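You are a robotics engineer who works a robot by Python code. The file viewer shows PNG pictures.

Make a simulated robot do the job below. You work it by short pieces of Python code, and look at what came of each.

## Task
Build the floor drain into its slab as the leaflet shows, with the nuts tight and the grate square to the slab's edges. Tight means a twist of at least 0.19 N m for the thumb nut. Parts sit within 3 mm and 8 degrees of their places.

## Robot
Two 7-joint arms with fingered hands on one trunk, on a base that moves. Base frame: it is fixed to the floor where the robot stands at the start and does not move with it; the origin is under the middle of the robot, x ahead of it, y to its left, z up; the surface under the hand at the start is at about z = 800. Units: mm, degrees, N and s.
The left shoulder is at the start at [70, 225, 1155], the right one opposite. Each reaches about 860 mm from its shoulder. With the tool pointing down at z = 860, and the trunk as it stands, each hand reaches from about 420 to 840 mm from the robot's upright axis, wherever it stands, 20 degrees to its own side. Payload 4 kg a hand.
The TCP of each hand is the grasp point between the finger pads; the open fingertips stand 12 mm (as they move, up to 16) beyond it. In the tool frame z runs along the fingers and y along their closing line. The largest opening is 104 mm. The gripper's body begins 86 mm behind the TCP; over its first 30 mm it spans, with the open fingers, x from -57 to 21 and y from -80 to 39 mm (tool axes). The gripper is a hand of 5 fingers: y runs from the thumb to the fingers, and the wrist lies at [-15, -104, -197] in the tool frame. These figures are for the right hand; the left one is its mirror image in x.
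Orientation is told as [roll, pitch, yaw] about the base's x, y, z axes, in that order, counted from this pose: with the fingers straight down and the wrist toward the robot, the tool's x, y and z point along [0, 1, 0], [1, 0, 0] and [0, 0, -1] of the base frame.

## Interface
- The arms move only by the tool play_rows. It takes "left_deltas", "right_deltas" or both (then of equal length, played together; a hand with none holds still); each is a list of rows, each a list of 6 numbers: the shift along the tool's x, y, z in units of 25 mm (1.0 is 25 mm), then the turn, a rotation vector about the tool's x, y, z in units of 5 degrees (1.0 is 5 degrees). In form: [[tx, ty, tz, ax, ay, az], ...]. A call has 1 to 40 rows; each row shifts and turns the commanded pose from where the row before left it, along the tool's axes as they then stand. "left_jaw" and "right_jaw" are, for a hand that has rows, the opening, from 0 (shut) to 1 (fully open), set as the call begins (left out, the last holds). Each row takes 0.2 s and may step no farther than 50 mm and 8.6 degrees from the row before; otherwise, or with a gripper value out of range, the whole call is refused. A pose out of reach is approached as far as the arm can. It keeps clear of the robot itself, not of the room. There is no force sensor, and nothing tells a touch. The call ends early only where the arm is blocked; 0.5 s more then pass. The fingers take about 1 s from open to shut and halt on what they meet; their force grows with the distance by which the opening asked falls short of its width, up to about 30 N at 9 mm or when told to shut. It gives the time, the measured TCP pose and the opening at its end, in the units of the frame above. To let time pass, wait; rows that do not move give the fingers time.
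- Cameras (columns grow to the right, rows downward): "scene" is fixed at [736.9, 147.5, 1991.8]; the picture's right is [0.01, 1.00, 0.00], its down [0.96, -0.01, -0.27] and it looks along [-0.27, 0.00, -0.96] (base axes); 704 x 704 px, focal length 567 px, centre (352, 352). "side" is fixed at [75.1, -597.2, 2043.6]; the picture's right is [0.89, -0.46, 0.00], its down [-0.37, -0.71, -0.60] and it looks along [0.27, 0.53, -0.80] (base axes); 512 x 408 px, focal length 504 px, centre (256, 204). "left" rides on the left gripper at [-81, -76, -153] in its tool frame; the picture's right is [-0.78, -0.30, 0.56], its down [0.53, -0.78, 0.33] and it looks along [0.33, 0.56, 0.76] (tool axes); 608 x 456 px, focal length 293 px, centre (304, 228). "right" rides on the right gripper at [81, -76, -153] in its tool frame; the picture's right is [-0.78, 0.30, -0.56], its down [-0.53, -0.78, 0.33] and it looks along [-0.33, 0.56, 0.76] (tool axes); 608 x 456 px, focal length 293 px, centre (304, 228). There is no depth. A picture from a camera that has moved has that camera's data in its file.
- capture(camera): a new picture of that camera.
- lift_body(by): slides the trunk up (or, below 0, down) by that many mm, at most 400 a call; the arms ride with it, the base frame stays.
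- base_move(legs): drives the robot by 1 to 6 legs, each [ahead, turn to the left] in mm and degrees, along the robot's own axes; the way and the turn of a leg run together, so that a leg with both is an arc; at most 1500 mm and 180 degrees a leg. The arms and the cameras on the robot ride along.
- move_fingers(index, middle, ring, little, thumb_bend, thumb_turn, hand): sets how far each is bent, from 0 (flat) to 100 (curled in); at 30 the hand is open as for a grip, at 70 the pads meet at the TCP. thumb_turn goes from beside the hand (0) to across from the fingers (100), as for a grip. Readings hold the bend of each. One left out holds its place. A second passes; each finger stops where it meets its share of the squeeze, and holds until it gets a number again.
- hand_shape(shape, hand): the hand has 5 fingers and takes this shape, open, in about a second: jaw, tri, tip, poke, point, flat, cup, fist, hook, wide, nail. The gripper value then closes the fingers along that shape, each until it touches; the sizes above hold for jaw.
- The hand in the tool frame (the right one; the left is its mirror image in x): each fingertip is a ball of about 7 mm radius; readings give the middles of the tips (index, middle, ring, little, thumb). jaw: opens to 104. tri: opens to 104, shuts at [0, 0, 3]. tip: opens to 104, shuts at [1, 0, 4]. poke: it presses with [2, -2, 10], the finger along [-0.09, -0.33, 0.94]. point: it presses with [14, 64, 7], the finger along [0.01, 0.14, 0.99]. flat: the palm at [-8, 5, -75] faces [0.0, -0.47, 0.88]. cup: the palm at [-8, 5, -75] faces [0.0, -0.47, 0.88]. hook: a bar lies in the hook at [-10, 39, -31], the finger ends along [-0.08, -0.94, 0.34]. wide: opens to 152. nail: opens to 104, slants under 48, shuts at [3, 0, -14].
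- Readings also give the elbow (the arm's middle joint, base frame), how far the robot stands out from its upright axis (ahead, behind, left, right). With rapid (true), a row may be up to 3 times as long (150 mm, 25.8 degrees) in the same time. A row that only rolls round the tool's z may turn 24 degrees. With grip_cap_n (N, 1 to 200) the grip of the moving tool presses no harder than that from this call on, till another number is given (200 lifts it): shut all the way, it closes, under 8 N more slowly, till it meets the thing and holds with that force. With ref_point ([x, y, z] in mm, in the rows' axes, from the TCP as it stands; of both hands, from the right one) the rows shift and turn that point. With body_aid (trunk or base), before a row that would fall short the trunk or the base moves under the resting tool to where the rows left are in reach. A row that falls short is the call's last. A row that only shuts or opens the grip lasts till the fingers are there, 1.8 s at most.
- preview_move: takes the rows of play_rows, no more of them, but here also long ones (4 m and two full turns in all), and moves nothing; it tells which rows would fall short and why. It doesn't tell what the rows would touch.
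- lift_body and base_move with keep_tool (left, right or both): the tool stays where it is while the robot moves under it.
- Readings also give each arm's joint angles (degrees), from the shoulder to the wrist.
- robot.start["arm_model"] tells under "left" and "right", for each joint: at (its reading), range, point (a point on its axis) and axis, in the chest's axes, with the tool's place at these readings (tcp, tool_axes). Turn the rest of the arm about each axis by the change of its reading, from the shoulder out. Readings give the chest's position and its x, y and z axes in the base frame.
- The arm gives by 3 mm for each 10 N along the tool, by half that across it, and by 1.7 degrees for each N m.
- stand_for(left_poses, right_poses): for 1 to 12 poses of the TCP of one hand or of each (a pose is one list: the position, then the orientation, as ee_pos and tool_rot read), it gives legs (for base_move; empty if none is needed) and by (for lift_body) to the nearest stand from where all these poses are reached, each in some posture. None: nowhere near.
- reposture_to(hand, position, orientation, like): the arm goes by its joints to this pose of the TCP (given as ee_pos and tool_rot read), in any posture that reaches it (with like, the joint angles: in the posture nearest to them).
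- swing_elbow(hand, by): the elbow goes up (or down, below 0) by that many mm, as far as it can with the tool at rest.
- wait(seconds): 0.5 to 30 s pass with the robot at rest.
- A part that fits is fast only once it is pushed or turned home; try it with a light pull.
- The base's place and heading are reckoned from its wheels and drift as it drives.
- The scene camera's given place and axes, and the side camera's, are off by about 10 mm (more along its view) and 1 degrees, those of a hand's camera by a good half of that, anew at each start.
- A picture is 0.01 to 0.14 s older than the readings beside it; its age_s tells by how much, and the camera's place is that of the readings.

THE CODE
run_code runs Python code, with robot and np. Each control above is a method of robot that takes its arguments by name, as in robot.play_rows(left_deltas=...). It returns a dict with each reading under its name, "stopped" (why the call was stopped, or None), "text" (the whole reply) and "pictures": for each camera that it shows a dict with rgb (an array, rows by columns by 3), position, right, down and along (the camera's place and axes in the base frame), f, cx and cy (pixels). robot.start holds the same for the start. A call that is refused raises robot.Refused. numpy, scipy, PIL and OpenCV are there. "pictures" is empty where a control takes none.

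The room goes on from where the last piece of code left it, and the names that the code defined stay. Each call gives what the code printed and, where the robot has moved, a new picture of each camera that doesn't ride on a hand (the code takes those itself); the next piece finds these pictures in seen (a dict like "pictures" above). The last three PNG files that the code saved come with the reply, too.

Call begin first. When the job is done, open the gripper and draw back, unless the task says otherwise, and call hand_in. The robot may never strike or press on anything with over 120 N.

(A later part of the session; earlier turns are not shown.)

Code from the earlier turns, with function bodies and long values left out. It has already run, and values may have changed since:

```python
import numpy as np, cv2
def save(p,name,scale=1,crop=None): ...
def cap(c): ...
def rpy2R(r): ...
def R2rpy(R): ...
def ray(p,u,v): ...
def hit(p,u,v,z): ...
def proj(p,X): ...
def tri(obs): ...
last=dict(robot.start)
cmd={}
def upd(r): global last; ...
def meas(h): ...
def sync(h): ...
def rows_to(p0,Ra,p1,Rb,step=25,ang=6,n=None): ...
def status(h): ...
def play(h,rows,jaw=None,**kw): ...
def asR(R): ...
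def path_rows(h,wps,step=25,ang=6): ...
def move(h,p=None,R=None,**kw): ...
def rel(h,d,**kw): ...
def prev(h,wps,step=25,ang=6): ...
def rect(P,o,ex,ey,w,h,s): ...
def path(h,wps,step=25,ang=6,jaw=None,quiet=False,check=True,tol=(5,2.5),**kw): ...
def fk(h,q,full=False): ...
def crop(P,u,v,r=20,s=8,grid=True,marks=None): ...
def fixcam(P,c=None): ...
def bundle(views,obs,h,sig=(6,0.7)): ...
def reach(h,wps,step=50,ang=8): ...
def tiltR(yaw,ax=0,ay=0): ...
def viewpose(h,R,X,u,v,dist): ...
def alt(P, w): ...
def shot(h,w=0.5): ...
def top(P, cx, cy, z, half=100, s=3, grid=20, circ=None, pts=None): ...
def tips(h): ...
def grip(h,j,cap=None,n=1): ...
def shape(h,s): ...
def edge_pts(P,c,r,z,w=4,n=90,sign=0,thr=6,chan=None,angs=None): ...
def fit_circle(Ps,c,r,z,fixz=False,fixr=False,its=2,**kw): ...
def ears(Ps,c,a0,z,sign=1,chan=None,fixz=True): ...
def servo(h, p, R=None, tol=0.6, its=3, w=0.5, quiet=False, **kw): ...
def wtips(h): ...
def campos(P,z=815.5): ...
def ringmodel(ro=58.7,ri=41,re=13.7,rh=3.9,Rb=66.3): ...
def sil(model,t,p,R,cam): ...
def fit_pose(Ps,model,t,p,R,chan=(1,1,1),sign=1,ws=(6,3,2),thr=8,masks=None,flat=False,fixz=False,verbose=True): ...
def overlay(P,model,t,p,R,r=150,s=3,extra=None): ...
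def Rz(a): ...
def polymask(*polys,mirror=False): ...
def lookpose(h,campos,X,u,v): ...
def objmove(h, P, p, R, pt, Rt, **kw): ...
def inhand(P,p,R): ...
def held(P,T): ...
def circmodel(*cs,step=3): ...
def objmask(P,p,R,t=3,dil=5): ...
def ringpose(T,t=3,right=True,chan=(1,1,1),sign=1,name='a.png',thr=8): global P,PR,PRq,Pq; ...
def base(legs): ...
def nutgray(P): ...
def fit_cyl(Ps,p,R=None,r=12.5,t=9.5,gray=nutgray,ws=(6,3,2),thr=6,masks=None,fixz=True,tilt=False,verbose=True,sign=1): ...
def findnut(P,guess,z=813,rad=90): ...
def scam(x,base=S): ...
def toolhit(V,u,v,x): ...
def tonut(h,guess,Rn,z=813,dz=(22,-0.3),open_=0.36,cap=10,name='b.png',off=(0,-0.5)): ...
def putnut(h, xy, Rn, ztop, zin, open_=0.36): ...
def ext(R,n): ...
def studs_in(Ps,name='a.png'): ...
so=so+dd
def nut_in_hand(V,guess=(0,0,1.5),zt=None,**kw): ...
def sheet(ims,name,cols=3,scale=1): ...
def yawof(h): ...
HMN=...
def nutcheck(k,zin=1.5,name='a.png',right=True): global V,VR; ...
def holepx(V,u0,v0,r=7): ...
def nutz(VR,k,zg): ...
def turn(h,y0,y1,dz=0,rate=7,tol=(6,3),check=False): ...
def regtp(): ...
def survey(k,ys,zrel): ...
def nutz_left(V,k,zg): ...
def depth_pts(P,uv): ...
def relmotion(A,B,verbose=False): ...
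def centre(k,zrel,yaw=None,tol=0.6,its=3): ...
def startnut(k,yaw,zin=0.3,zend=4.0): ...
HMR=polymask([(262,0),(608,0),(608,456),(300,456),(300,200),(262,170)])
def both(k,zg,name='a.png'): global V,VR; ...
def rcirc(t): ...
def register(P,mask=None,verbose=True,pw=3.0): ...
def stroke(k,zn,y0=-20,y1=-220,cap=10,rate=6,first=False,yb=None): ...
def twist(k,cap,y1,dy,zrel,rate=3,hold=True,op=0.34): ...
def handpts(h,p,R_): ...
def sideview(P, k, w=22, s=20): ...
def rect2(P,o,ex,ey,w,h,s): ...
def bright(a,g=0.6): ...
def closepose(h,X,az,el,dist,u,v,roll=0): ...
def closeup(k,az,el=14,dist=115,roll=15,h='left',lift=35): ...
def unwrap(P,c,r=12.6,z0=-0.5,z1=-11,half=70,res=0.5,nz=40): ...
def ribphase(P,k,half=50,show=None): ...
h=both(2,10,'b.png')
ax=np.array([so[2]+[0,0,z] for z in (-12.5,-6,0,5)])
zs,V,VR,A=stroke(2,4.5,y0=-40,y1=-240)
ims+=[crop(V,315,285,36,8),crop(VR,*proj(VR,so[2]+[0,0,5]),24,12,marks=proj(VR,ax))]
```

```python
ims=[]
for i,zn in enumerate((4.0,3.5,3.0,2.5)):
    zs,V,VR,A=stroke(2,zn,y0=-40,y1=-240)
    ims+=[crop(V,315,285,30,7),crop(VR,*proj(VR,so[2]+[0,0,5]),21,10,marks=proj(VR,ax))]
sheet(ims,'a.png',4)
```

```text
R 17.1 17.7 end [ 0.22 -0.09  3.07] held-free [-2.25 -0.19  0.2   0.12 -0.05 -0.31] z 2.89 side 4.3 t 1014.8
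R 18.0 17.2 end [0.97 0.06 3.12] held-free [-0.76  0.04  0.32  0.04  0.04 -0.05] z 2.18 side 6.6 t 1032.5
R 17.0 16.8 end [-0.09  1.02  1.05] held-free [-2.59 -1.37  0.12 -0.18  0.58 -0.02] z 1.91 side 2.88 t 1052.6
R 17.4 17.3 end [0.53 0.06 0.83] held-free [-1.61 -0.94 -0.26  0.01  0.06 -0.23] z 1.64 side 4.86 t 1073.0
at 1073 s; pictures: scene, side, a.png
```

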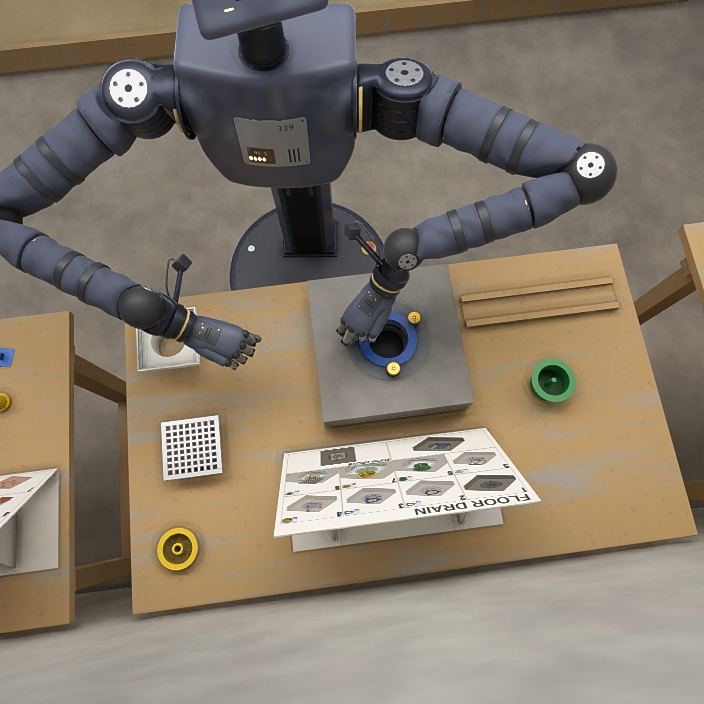

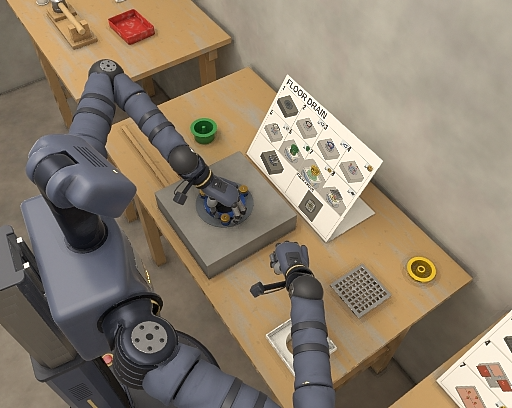

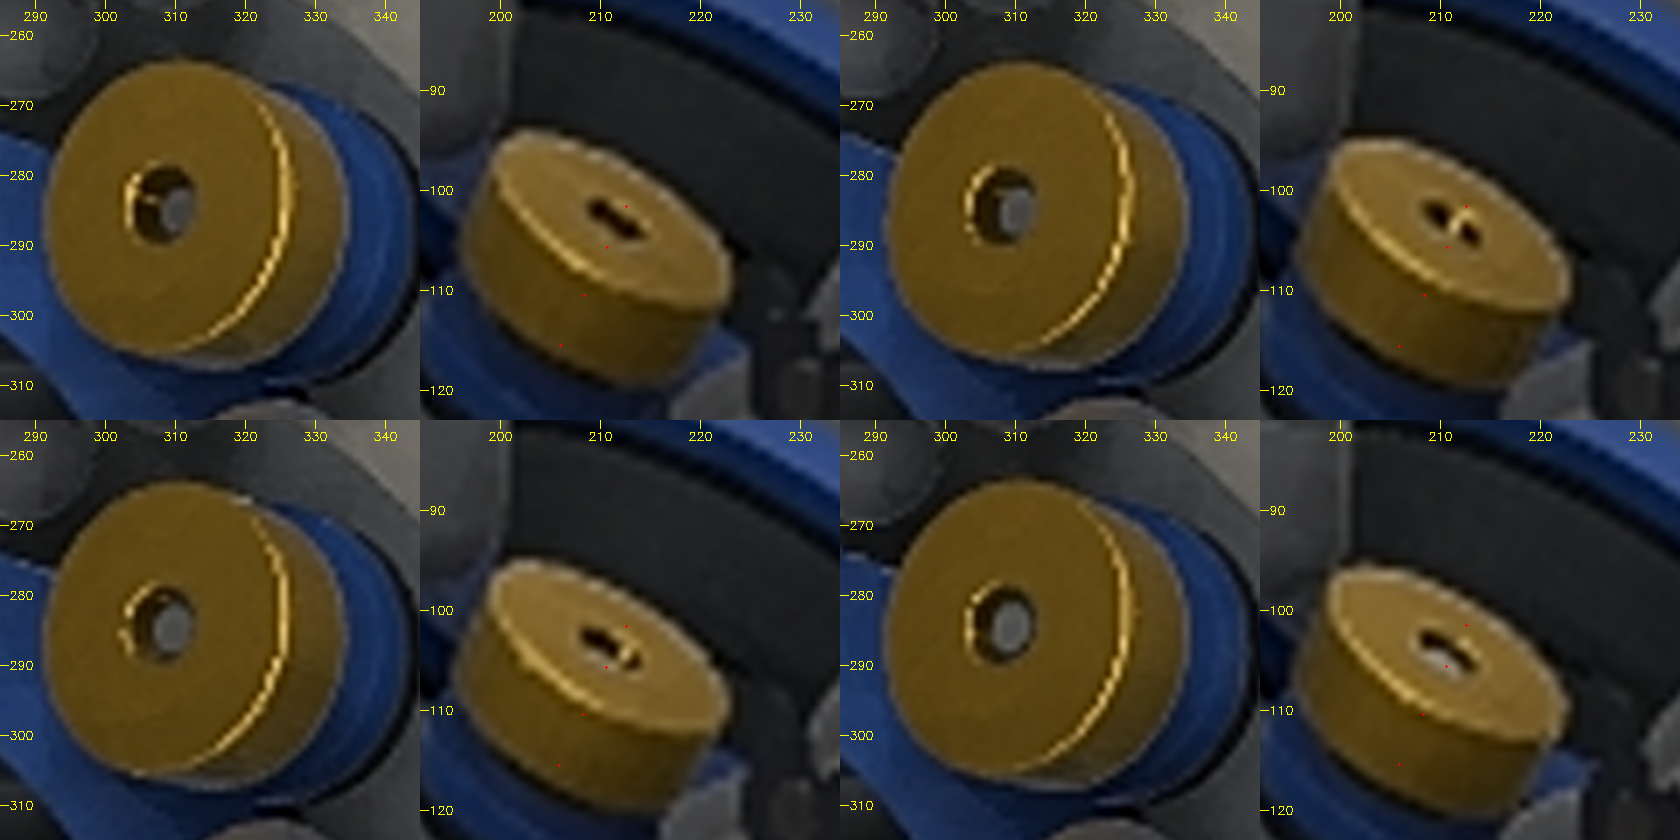

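```python
def raw(h,rows,**kw):
    return upd(robot.play_rows(**{h+'_deltas':rows},**kw))
def pulltest(k,cap,zrel,steps,op=0.34):
    V0=centre(k,zrel);F0=shot('left',1.0)
    grip('left',0,cap=cap);A0=shot('left',1.5);print('on grip',relmotion(F0,A0).round(2),'R',rcirc(A0['tips'][[0,1,4]]))
    tot=0;out=[F0,A0]
    for s in steps:
        rel('left',[0,0,s],quiet=True,check=False,tol=(15,4));tot+=s
        A=shot('left',0.5);x=relmotion(A0,A);print(tot,x.round(2),'F %.1f'%((tot-x[2])/0.3),'R %.1f'%rcirc(A['tips'][[0,1,4]]),A['tips'][[0,1,4],2]);out.append(A)
    A2=shot('left',2);print('creep',relmotion(A,A2).round(2));out.append(A2)
    grip('left',op,n=2);B=shot('left',1.5);print('held-free',relmotion(B,A2).round(2),'free-start',relmotion(F0,B).round(2))
    return out
out=pulltest(2,10,0.3,[1.5,1.5,1.5,1.5])
sheet([crop(W,312,285,45,5) for W in out],'a.png',4)
```

```text
on grip [-0.06  0.37  0.09  0.   -0.   -0.  ] R 15.4
1.5 [ 0.16  0.02  0.37 -0.03  0.02 -0.01] F 3.8 R 15.4 [3.8 4.2 2.6]
3.0 [ 0.41 -0.04  1.16  0.    0.06  0.03] F 6.1 R 15.4 [3.8 4.2 2.6]
4.5 [ 0.32 -0.15  2.41 -0.07  0.05  0.06] F 7.0 R 15.0 [3.8 4.2 2.9]
6.0 [ 0.45 -0.16  3.21 -0.08  0.12  0.09] F 9.3 R 15.0 [3.8 4.2 2.9]
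creep [-0.1   0.02 -0.04  0.   -0.03  0.02]
held-free [ 0.3   0.82 -3.08  0.04  0.05  0.05] free-start [ 0.08 -0.68  6.5  -0.12  0.08  0.07]
at 1087 s; pictures: scene, side, a.png
```

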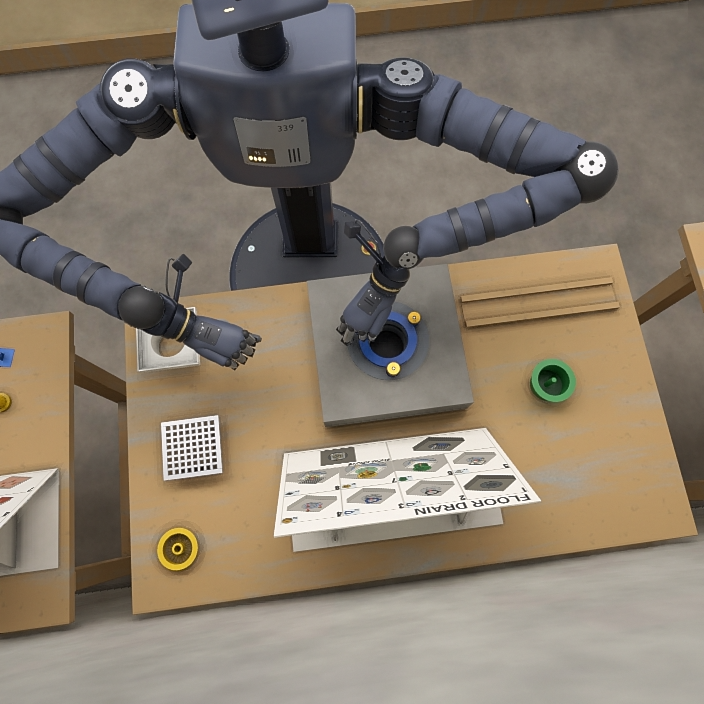

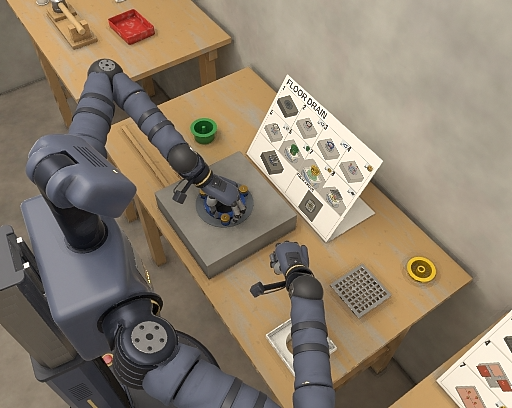

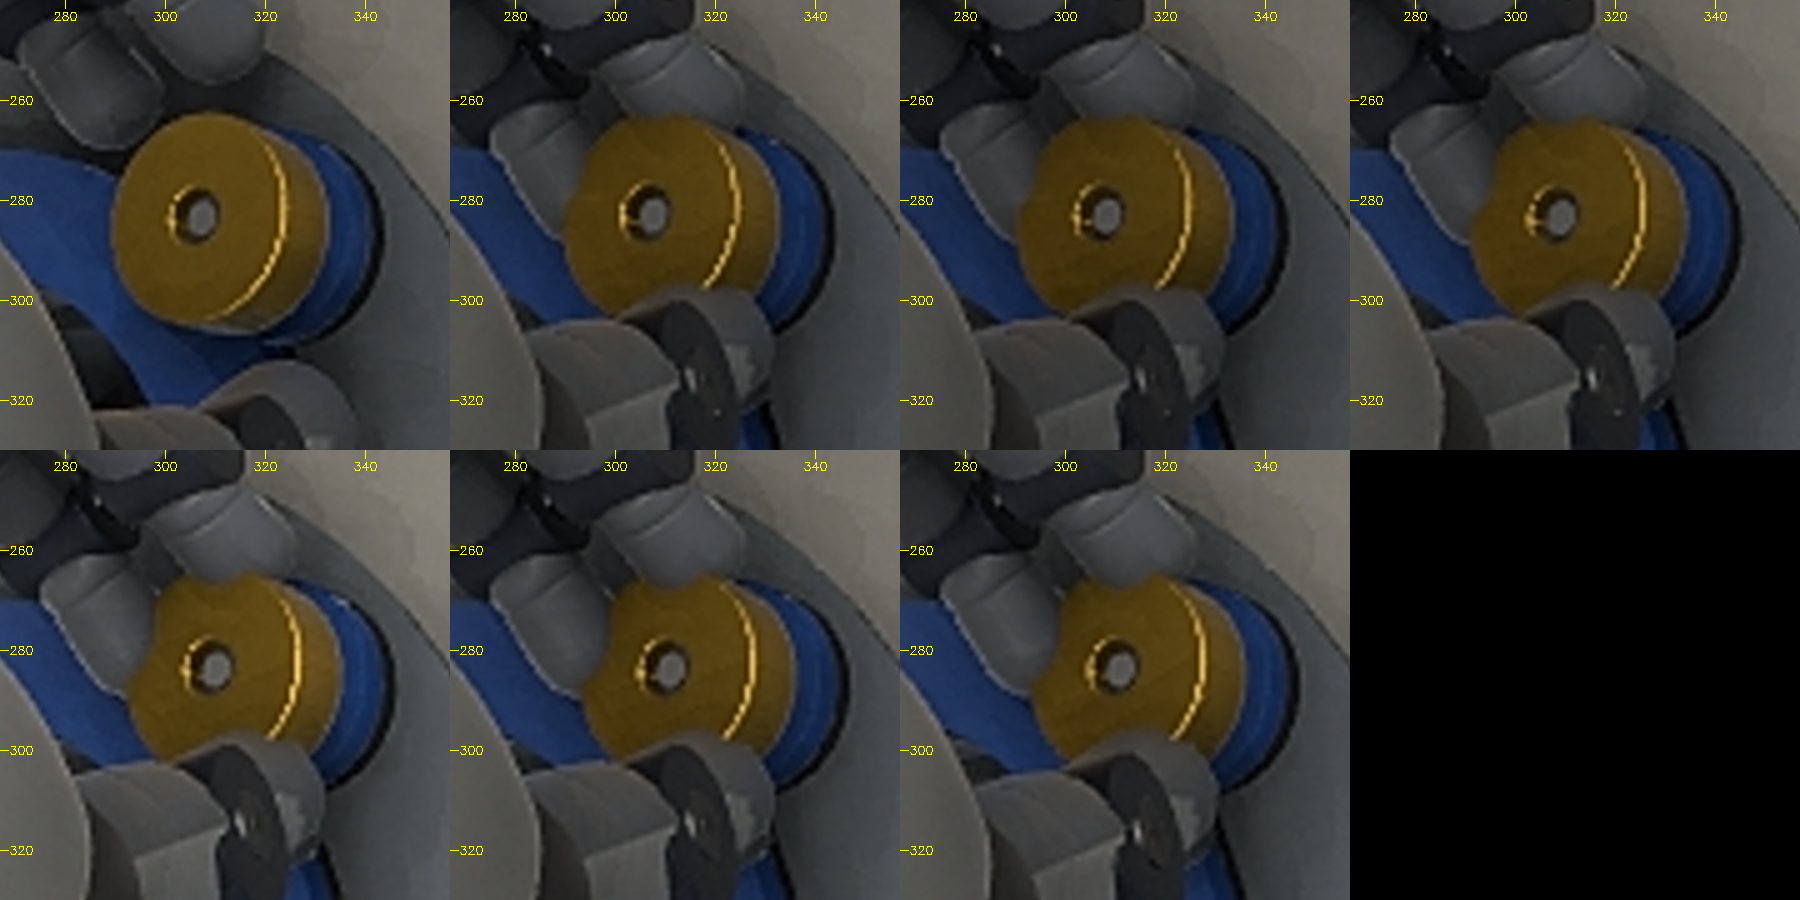

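```python
ims=[]
for i,zn in enumerate((1.6,1.2)):
    zs,V,VR,A=stroke(2,zn,y0=-40,y1=-240)
    ims+=[crop(V,315,285,30,7),crop(VR,*proj(VR,so[2]+[0,0,5]),21,10,marks=proj(VR,ax))]
sheet(ims,'a.png',4)
```

```text
R 16.1 13.8 end [1.15 0.23 0.36] held-free [-0.18 -0.68 -0.   -0.03 -0.22 -0.25] z 1.27 side 4.34 t 1107.9
R 16.4 13.5 end [-1.01 -0.66 -0.58] held-free [-2.89 -2.37 -0.82  0.38  0.02 -0.22] z 0.57 side 6.42 t 1129.5
at 1130 s; pictures: scene, side, a.png
```

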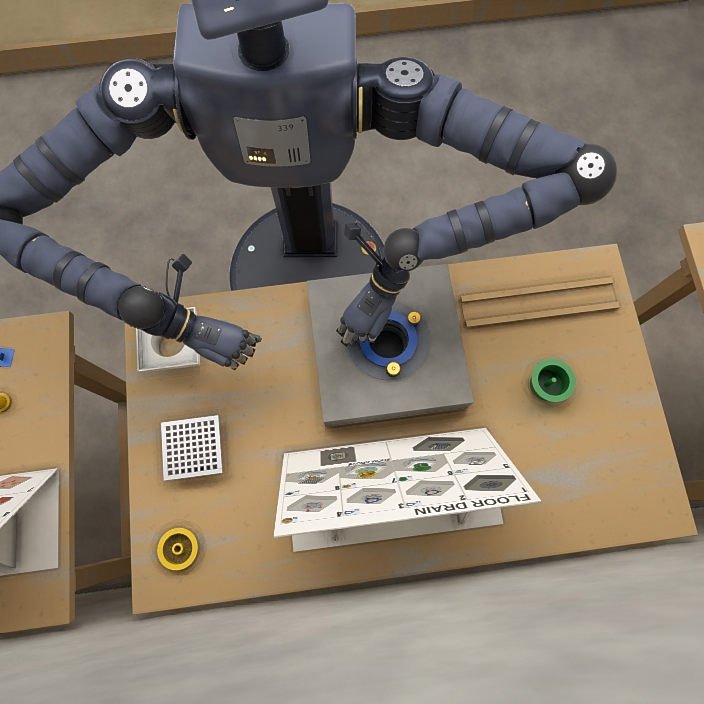

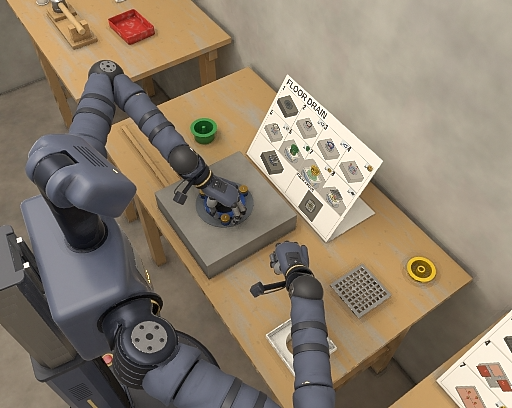

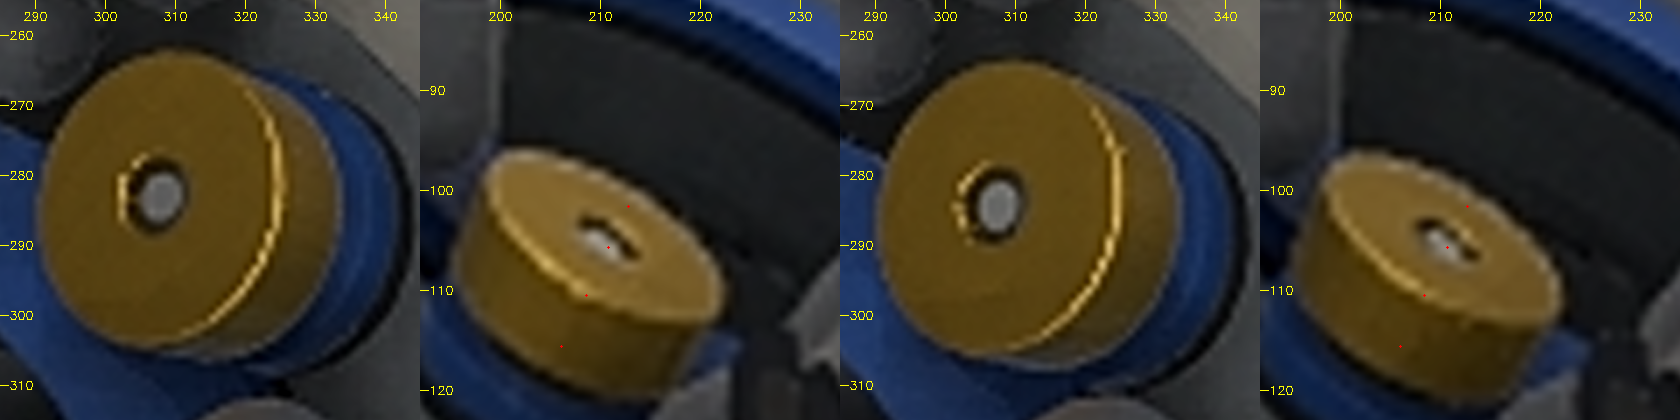

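```python
rel('left',[0,0,25],quiet=True);shape('left','tip');grip('left',0.34,n=2);tips('left')
turn('left',-40,-70,rate=6)
rel('left',[0,0,-24],step=6,quiet=True)
def centre2(k,zrel,off=(0,0.3),tol=0.35,its=4):
    for i in range(its):
        V=register(shot('left',1.0),HMN,verbose=False);d=so[k]+[0,0,zrel]-V['tR']@np.array([off[0],off[1],0])-V['tp']
        if np.linalg.norm(d)<tol: break
        rel('left',d,step=2,quiet=True,check=False,tol=(9,3))
    return V
def toolx(A,x):
    return np.concatenate([A['tR'].T@x[:3],A['tR'].T@x[3:]]).round(2)
V=centre2(2,0.3,off=(-0.5,0));print(V['tp']-so[2]);F0=shot('left',1.0);out=[F0]
for cap in (4,8,12,16,20):
    grip('left',0,cap=cap);A=shot('left',1.0);out.append(A);x=relmotion(F0,A)
    print(cap,toolx(F0,x),A['tips'][[0,4]].tolist(),last['left_grip_width'])
    if np.linalg.norm(x[:3])>2: break
sheet([crop(W,312,285,45,5) for W in out],'a.png',3)
```

```text
tip w 34.3 bend [56.0, 93.0, 95.0, 96.0, 58.0, 100.0]
[[-0.1, 25.4, 4.3], [9.6, -4.0, -46.8], [25.5, -7.5, -56.0], [35.5, -8.1, -62.7], [0.2, -25.6, 3.1]]
[0.89 0.55 0.72]
4 [-0.05 -0.03 -0.06 -0.05  0.02  0.01] [[-1.3, 11.9, 4.1], [-0.1, -15.3, 2.6]] 14.4
8 [-0.01  0.05  0.18 -0.13 -0.05  0.06] [[-1.3, 11.9, 4.1], [1.0, -15.4, 2.7]] 13.7
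12 [-0.12 -0.13  0.12 -0.06  0.01 -0.04] [[-0.7, 11.2, 3.1], [0.5, -14.7, 3.4]] 12.4
16 [-0.14  0.24 -0.11  0.02  0.06  0.02] [[-0.7, 11.2, 3.1], [0.5, -14.7, 3.4]] 10.9
20 [-0.03 -0.06  0.11 -0.07 -0.07  0.04] [[-0.7, 11.2, 3.1], [1.9, -14.4, 3.4]] 9.6
at 1154 s; pictures: scene, side, a.png
```

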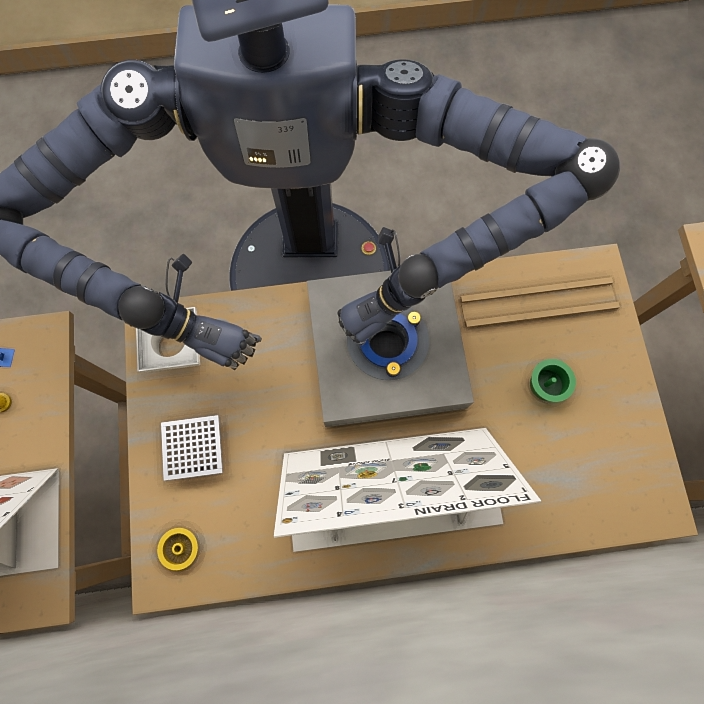

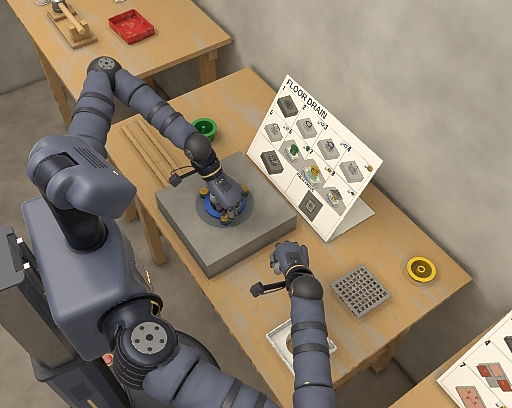

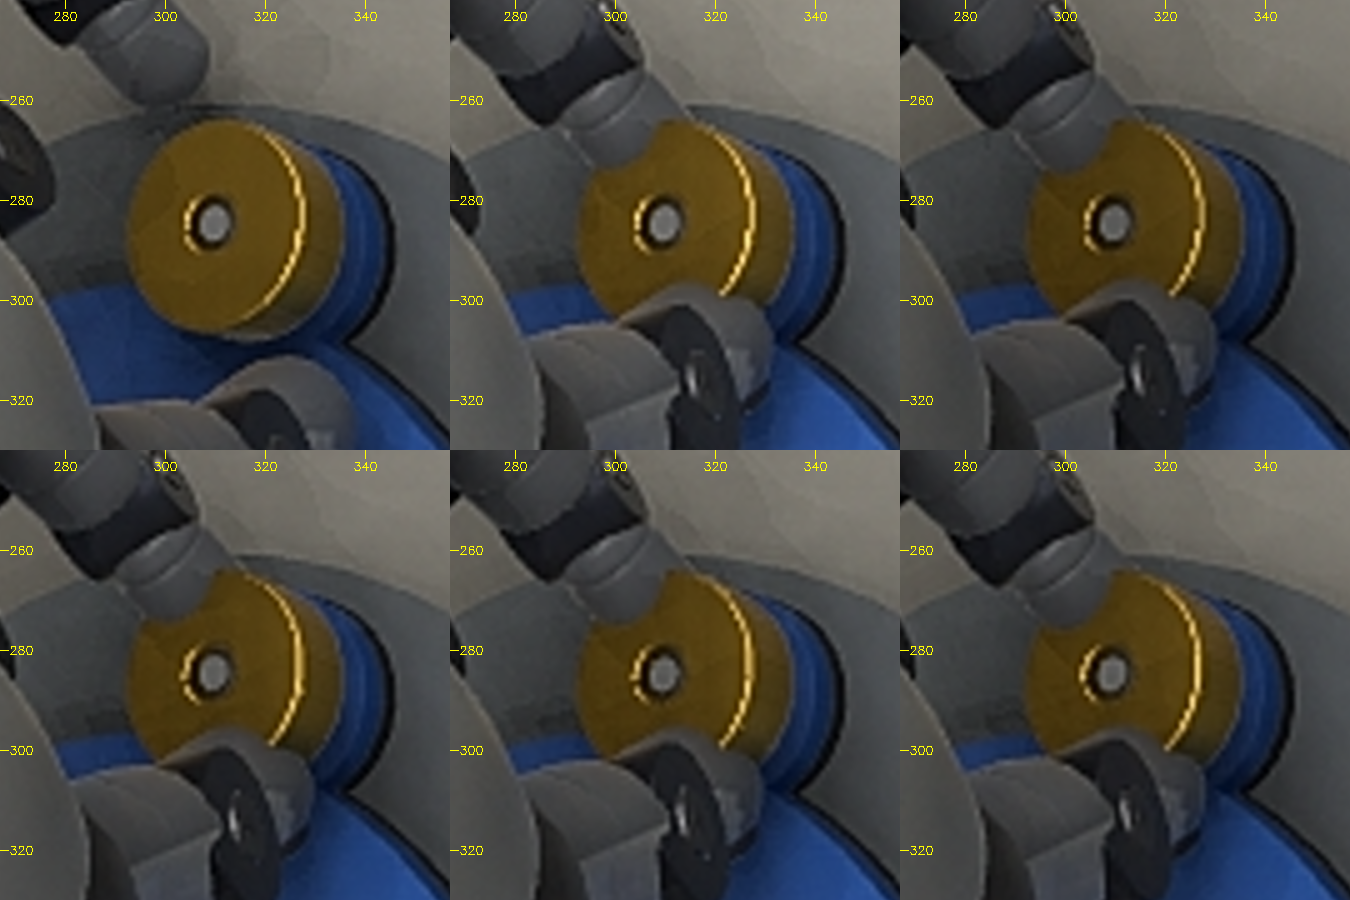

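```python
grip('left',0.34,n=2)
ims=[];res=[];y=-70
for y1 in range(-70,-191,-12):
    if y1!=y: turn('left',y,y1,rate=6);y=y1
    V=centre2(2,0.3,off=(-0.5,0),tol=0.6,its=2)
    grip('left',0,cap=4);A=shot('left',0.5);t=A['tips'][[0,4]]
    print(y,last['left_grip_width'],t.tolist(),round(np.linalg.norm(t[0]-t[1]),1),(V['tp']-so[2]).round(1));ims.append(crop(A,312,285,36,5))
    grip('left',0.34,n=2)
sheet(ims,'a.png',4)
```

```text
-70 19.5 [[-1.0, 14.7, 4.0], [0.1, -18.7, 2.8]] 33.4 [0.6 0.6 0.8]
-82 17.3 [[0.0, 16.3, 4.3], [-0.8, -17.7, 3.0]] 34.0 [ 0.6 -0.5  0.1]
-94 12.8 [[-0.3, 14.5, 5.1], [0.4, -17.2, 3.0]] 31.8 [0.2 0.1 0.6]
-106 10.0 [[-0.9, 12.6, 3.6], [1.2, -15.5, 2.4]] 28.2 [0.3 0.4 0.7]
-118 14.0 [[-1.1, 13.5, 4.5], [0.6, -15.3, 2.7]] 28.9 [ 0.3 -0.3 -0.1]
-130 18.3 [[0.1, 13.7, 4.4], [0.4, -16.7, 2.4]] 30.5 [ 0.3 -0.6  0.1]
-142 17.8 [[-0.5, 15.9, 2.9], [-0.4, -18.8, 3.2]] 34.7 [0.7 0.1 0.4]
-154 23.9 [[0.7, 16.5, 4.0], [0.0, -19.4, 3.2]] 35.9 [-0.  -0.1  0.5]
-166 19.0 [[-1.6, 16.4, 4.7], [-0.1, -18.0, 3.8]] 34.4 [ 0.4  0.3 -0. ]
-178 20.3 [[-0.6, 17.2, 4.1], [0.1, -18.0, 4.1]] 35.2 [ 0.1 -0.1  1.2]
-190 18.6 [[-0.2, 16.4, 4.2], [-0.3, -18.5, 2.1]] 35.0 [-0.7  0.4  0.6]
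at 1232 s; pictures: scene, side, a.png
```

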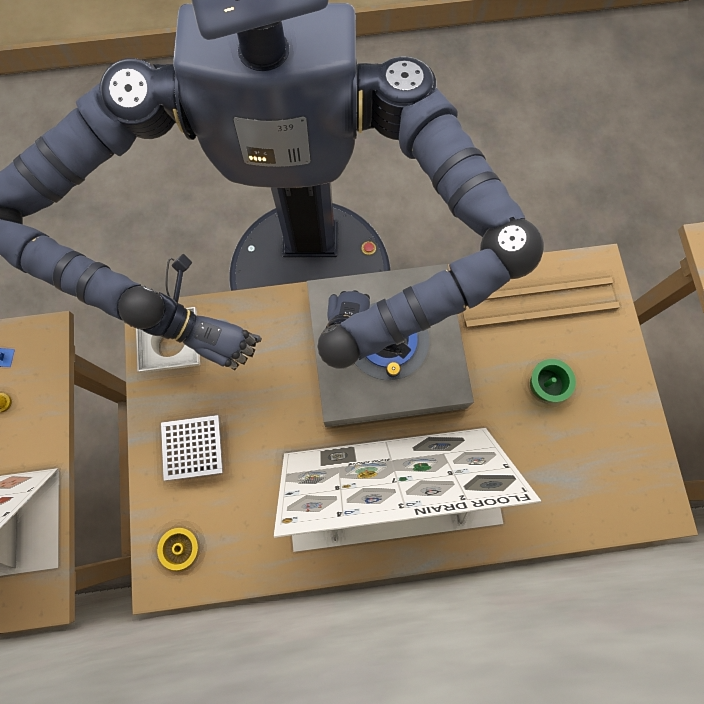

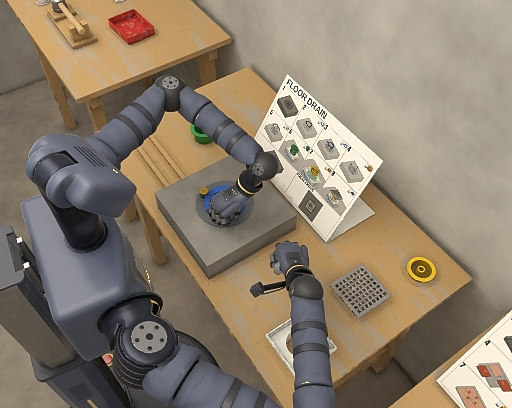

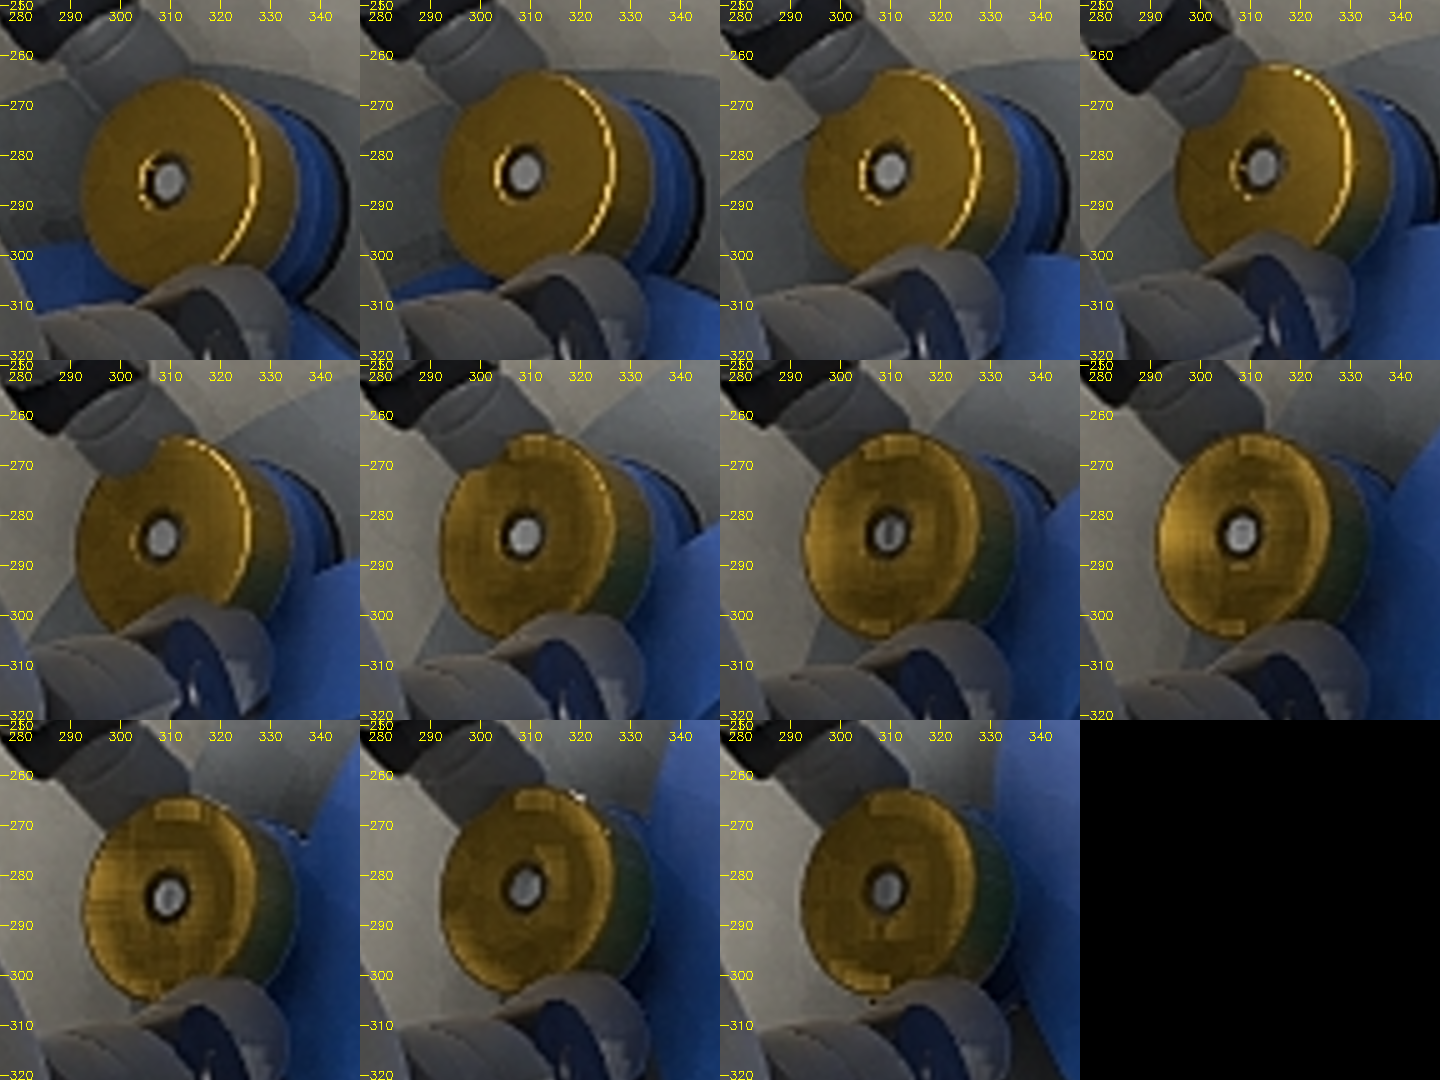

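```python
def sweep(k,ys,zrel=0.3,cap=4,name='a.png',show=True):
    y=yawof('left');y=y-360 if y>60 else y
    ims=[];res=[]
    for y1 in ys:
        if abs(y1-y)>0.1: turn('left',y,y1,rate=7);y=y1
        V=centre2(k,zrel,off=(-0.5,0),tol=0.7,its=2)
        grip('left',0,cap=cap);A=shot('left',0.5);t=A['tips'][[0,4]]
        res.append((y,t[0,1],t[1,1]));print(y,last['left_grip_width'],t.tolist(),round(np.linalg.norm(t[0]-t[1]),1),(V['tp']-so[k]).round(1));ims.append(crop(A,312,285,30,5))
        grip('left',0.34,n=2)
    if show: sheet(ims,name,6)
    return res
r=sweep(2,[-238,-226,-214,-202,-190,-166,-142,-130,-118,-106,-94,-82,-70,-58,-46])
```

```text
-238 14.8 [[0.5, 14.2, 4.6], [0.4, -17.5, 2.3]] 31.8 [-0.5  0.2  0.3]
-226 19.6 [[-0.4, 17.0, 4.5], [-0.4, -16.8, 3.1]] 33.8 [-0.5 -0.3  0.4]
-214 19.3 [[-0.3, 16.6, 3.8], [0.3, -16.5, 3.1]] 33.1 [-0.1 -0.1  0.1]
-202 20.8 [[0.4, 16.9, 4.5], [-0.1, -17.2, 2.5]] 34.2 [-0.6 -0.5  0.5]
-190 19.7 [[0.2, 16.8, 4.4], [-0.1, -18.2, 2.8]] 35.0 [0.2 0.3 0.9]
-166 16.6 [[-0.1, 15.7, 4.5], [-0.4, -18.0, 3.4]] 33.7 [ 0.5 -0.1  0.8]
-142 20.2 [[-0.3, 14.6, 4.4], [0.2, -17.7, 3.1]] 32.3 [-0.5 -0.9  0.3]
-130 19.0 [[0.4, 17.0, 5.0], [0.5, -18.1, 3.6]] 35.1 [ 0.9 -0.7  0.4]
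-118 21.6 [[-0.1, 18.2, 3.9], [-0.1, -18.5, 1.9]] 36.8 [ 0.8 -0.2  0.6]
-106 14.8 [[0.1, 16.0, 4.3], [0.8, -18.4, 4.4]] 34.4 [ 0.7 -0.6  0.5]
-94 19.1 [[-1.4, 13.4, 3.1], [-0.2, -15.3, 2.7]] 28.7 [0.1 0.3 0.8]
-82 9.6 [[-0.3, 12.1, 5.4], [-0.5, -16.5, 3.0]] 28.7 [1.  0.2 0. ]
-70 17.1 [[-0.2, 16.8, 4.4], [-0.1, -19.5, 2.6]] 36.3 [ 0.1  0.6 -0.8]
-58 17.6 [[0.1, 15.6, 4.1], [-0.4, -14.7, 3.1]] 30.3 [0.2 0.6 0.7]
-46 13.2 [[-1.3, 12.3, 4.1], [0.2, -15.3, 3.0]] 27.7 [ 0.5  0.5 -0.1]
at 1329 s; pictures: scene, side, a.png
```

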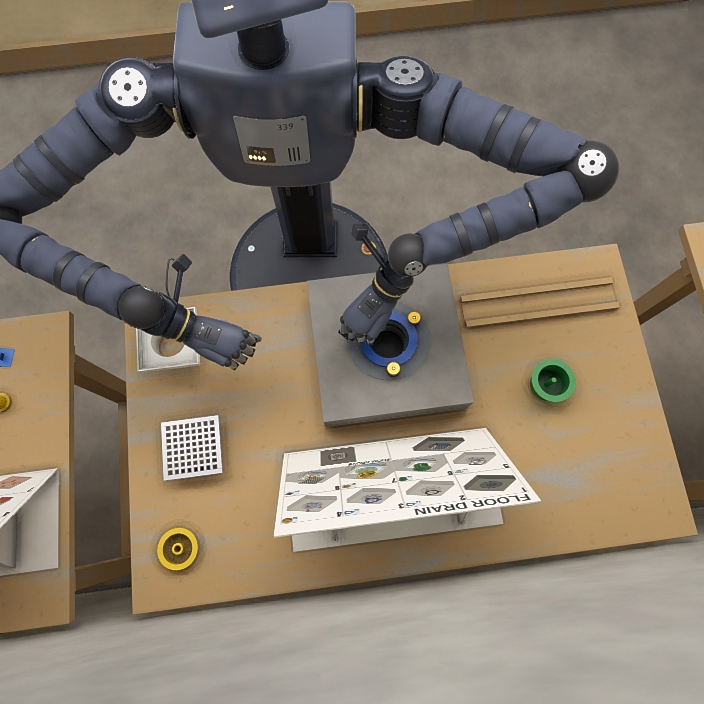

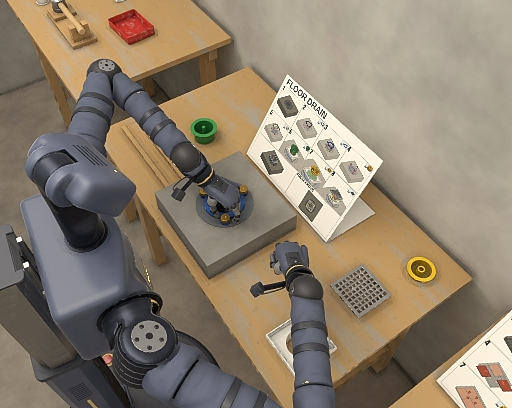

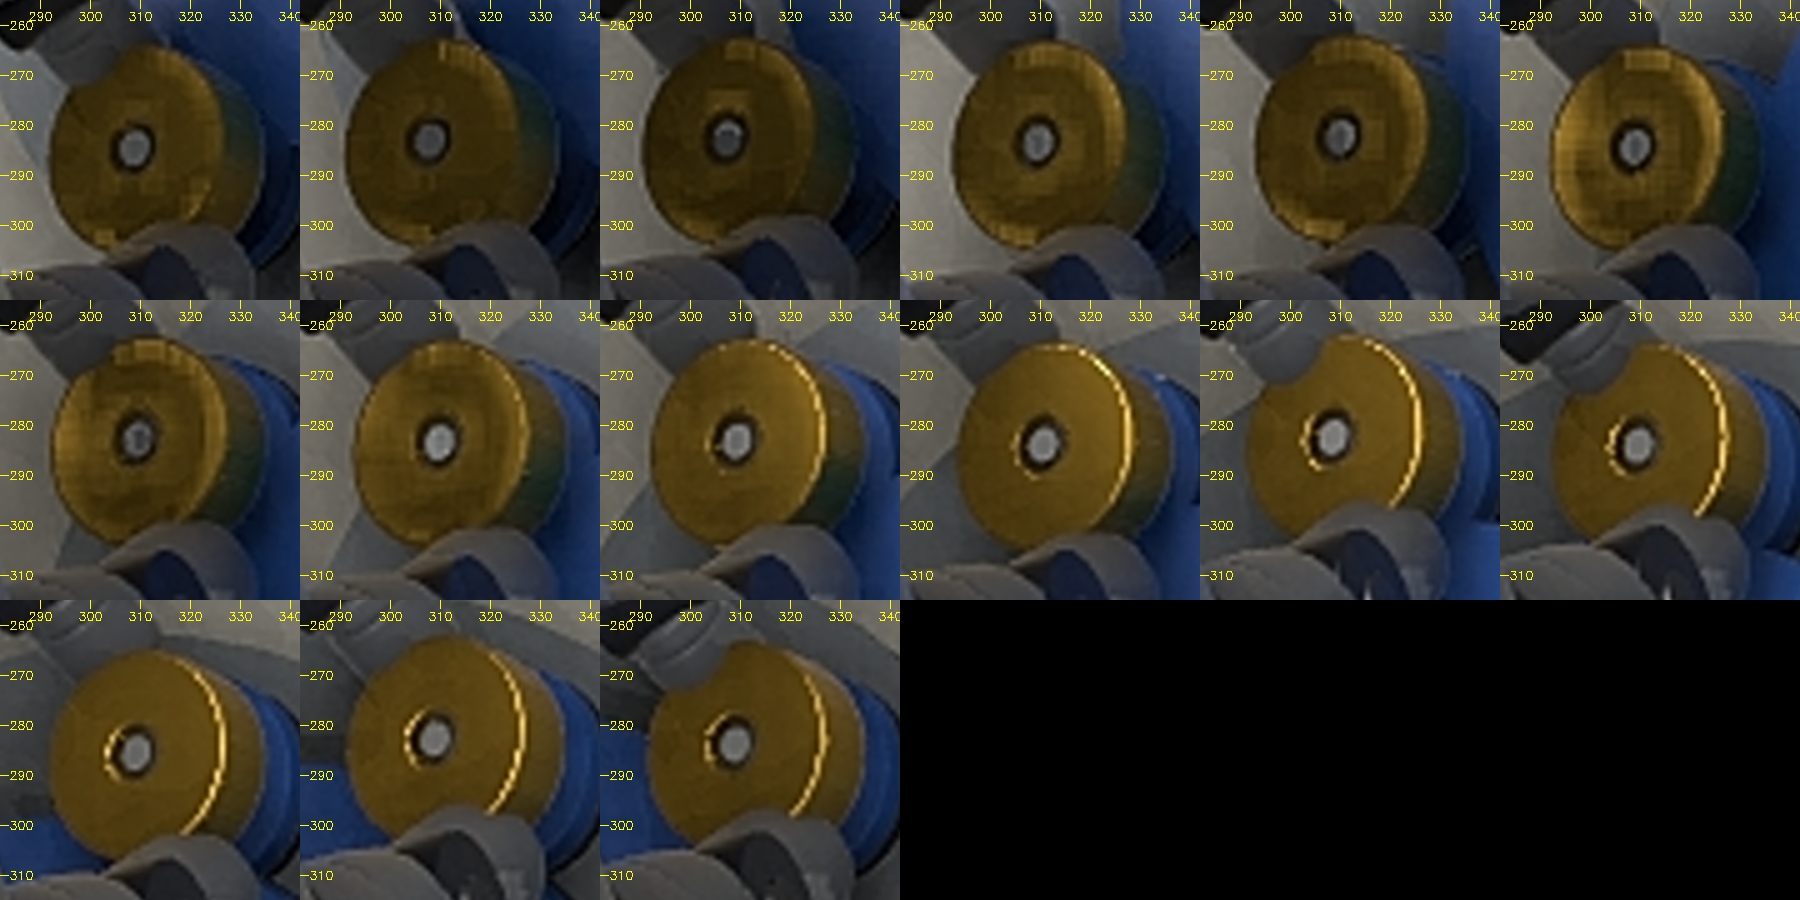

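```python
turn('left',-46,-70,rate=7);V=centre2(2,0.3,off=(-0.5,0),tol=0.7,its=2)
ims=[]
for rep in range(2):
    grip('left',0,cap=4)
    for i in range(9):
        r=upd(robot.capture(camera='left'));P=r['pictures']['left'];t=np.array(r['left_fingertips'])[[0,4]]
        print(rep,r['time_s'],r['left_grip_width'],t.tolist(),r['left_bend']);ims.append(crop(P,312,285,30,5))
    grip('left',0.34,n=2)
sheet(ims,'a.png',6)
```

```text
Traceback (most recent call last):
  File "code104", line 7, in <module>
    r=upd(robot.capture(camera='left'));P=r['pictures']['left'];t=np.array(r['left_fingertips'])[[0,4]]
                                                                           ~^^^^^^^^^^^^^^^^^^^
KeyError: 'left_fingertips'
at 1333 s; pictures: scene, side
```

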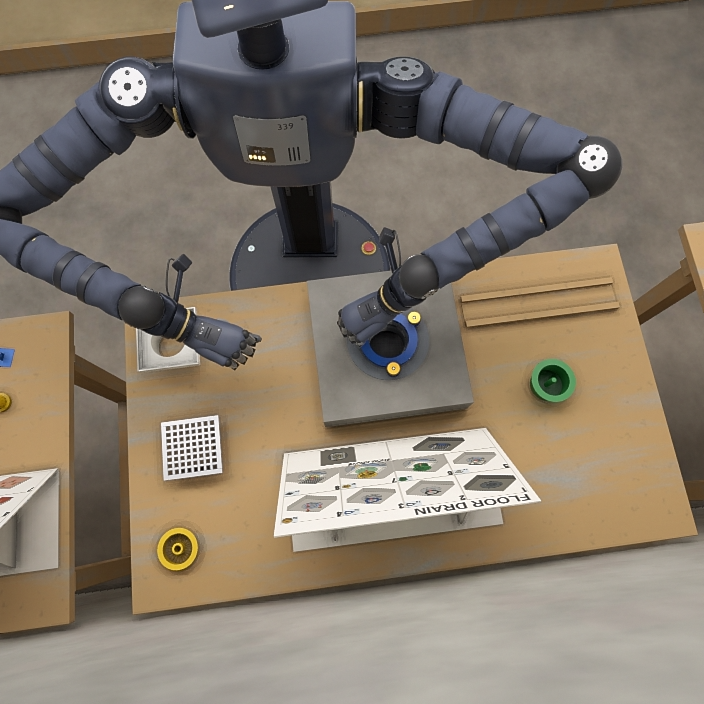

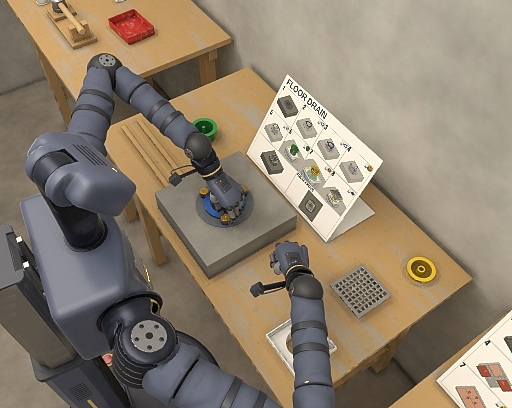

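```python
print(r.keys()); print(r['text'])
ims=[]
for rep in range(2):
    if rep: grip('left',0,cap=4)
    for i in range(9):
        r=upd(robot.wait(seconds=0.5));t=np.array(r['left_fingertips'])[[0,4]];r2=robot.capture(camera='left');P=r2['pictures']['left']
        print(rep,r['time_s'],r['left_grip_width'],r2.get('left_grip_width'),t.tolist(),r['left_bend']);ims.append(crop(P,312,285,30,5))
    grip('left',0.34,n=2)
sheet(ims,'a.png',6)
```

```text
dict_keys(['stopped', 'text', 'taken', 'pictures'])
taken
0 1333.1 14.4 None [[-0.4, 15.6, 4.1], [1.7, -14.3, 2.8]] [63.0, 95.0, 97.0, 98.0, 65.0, 100.0]
0 1333.6 14.4 None [[-0.4, 15.6, 4.1], [1.7, -14.3, 2.8]] [64.0, 97.0, 98.0, 99.0, 66.0, 100.0]
0 1334.1 13.9 None [[-0.4, 15.6, 4.1], [1.7, -14.3, 2.8]] [64.0, 97.0, 98.0, 99.0, 66.0, 100.0]
0 1334.7 13.8 None [[-0.4, 15.6, 4.1], [1.7, -14.3, 2.8]] [64.0, 97.0, 98.0, 99.0, 66.0, 100.0]
0 1335.2 13.8 None [[-0.4, 15.6, 4.1], [1.7, -14.3, 2.8]] [64.0, 97.0, 98.0, 99.0, 66.0, 100.0]
0 1335.7 13.8 None [[-0.4, 15.6, 4.1], [1.7, -14.3, 2.8]] [64.0, 97.0, 98.0, 99.0, 66.0, 100.0]
0 1336.2 13.9 None [[-0.4, 14.8, 3.8], [1.7, -14.3, 2.8]] [64.0, 97.0, 98.0, 100.0, 66.0, 100.0]
0 1336.7 13.9 None [[-0.4, 14.8, 3.8], [1.7, -14.3, 2.8]] [64.0, 97.0, 98.0, 100.0, 66.0, 100.0]
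0 1337.2 13.6 None [[-0.4, 14.8, 3.8], [1.7, -14.3, 2.8]] [64.0, 97.0, 98.0, 100.0, 66.0, 100.0]
1 1340.4 11.6 None [[0.0, 13.5, 3.9], [-0.2, -15.1, 2.5]] [63.0, 97.0, 98.0, 99.0, 66.0, 100.0]
1 1340.9 11.6 None [[0.0, 13.5, 3.9], [-0.2, -15.1, 2.5]] [63.0, 97.0, 98.0, 99.0, 66.0, 100.0]
1 1341.4 15.2 None [[-1.7, 14.1, 3.5], [0.0, -13.8, 2.9]] [64.0, 97.0, 99.0, 100.0, 64.0, 100.0]
1 1341.9 13.7 None [[0.2, 13.7, 4.3], [-0.1, -14.9, 2.7]] [63.0, 98.0, 99.0, 100.0, 64.0, 100.0]
1 1342.4 13.7 None [[0.2, 13.7, 4.3], [-0.1, -14.2, 3.3]] [64.0, 98.0, 99.0, 100.0, 65.0, 100.0]
1 1342.9 13.7 None [[0.2, 13.7, 4.3], [-0.1, -14.2, 3.3]] [64.0, 98.0, 99.0, 100.0, 65.0, 100.0]
1 1343.4 13.7 None [[0.2, 13.7, 4.3], [-0.1, -14.2, 3.3]] [64.0, 98.0, 99.0, 100.0, 65.0, 100.0]
1 1343.9 13.7 None [[0.2, 13.7, 4.3], [-0.1, -14.2, 3.3]] [64.0, 98.0, 99.0, 100.0, 65.0, 100.0]
1 1344.4 13.7 None [[0.2, 13.7, 4.3], [-0.1, -14.2, 3.3]] [64.0, 98.0, 99.0, 100.0, 65.0, 100.0]
at 1346 s; pictures: scene, side, a.png
```

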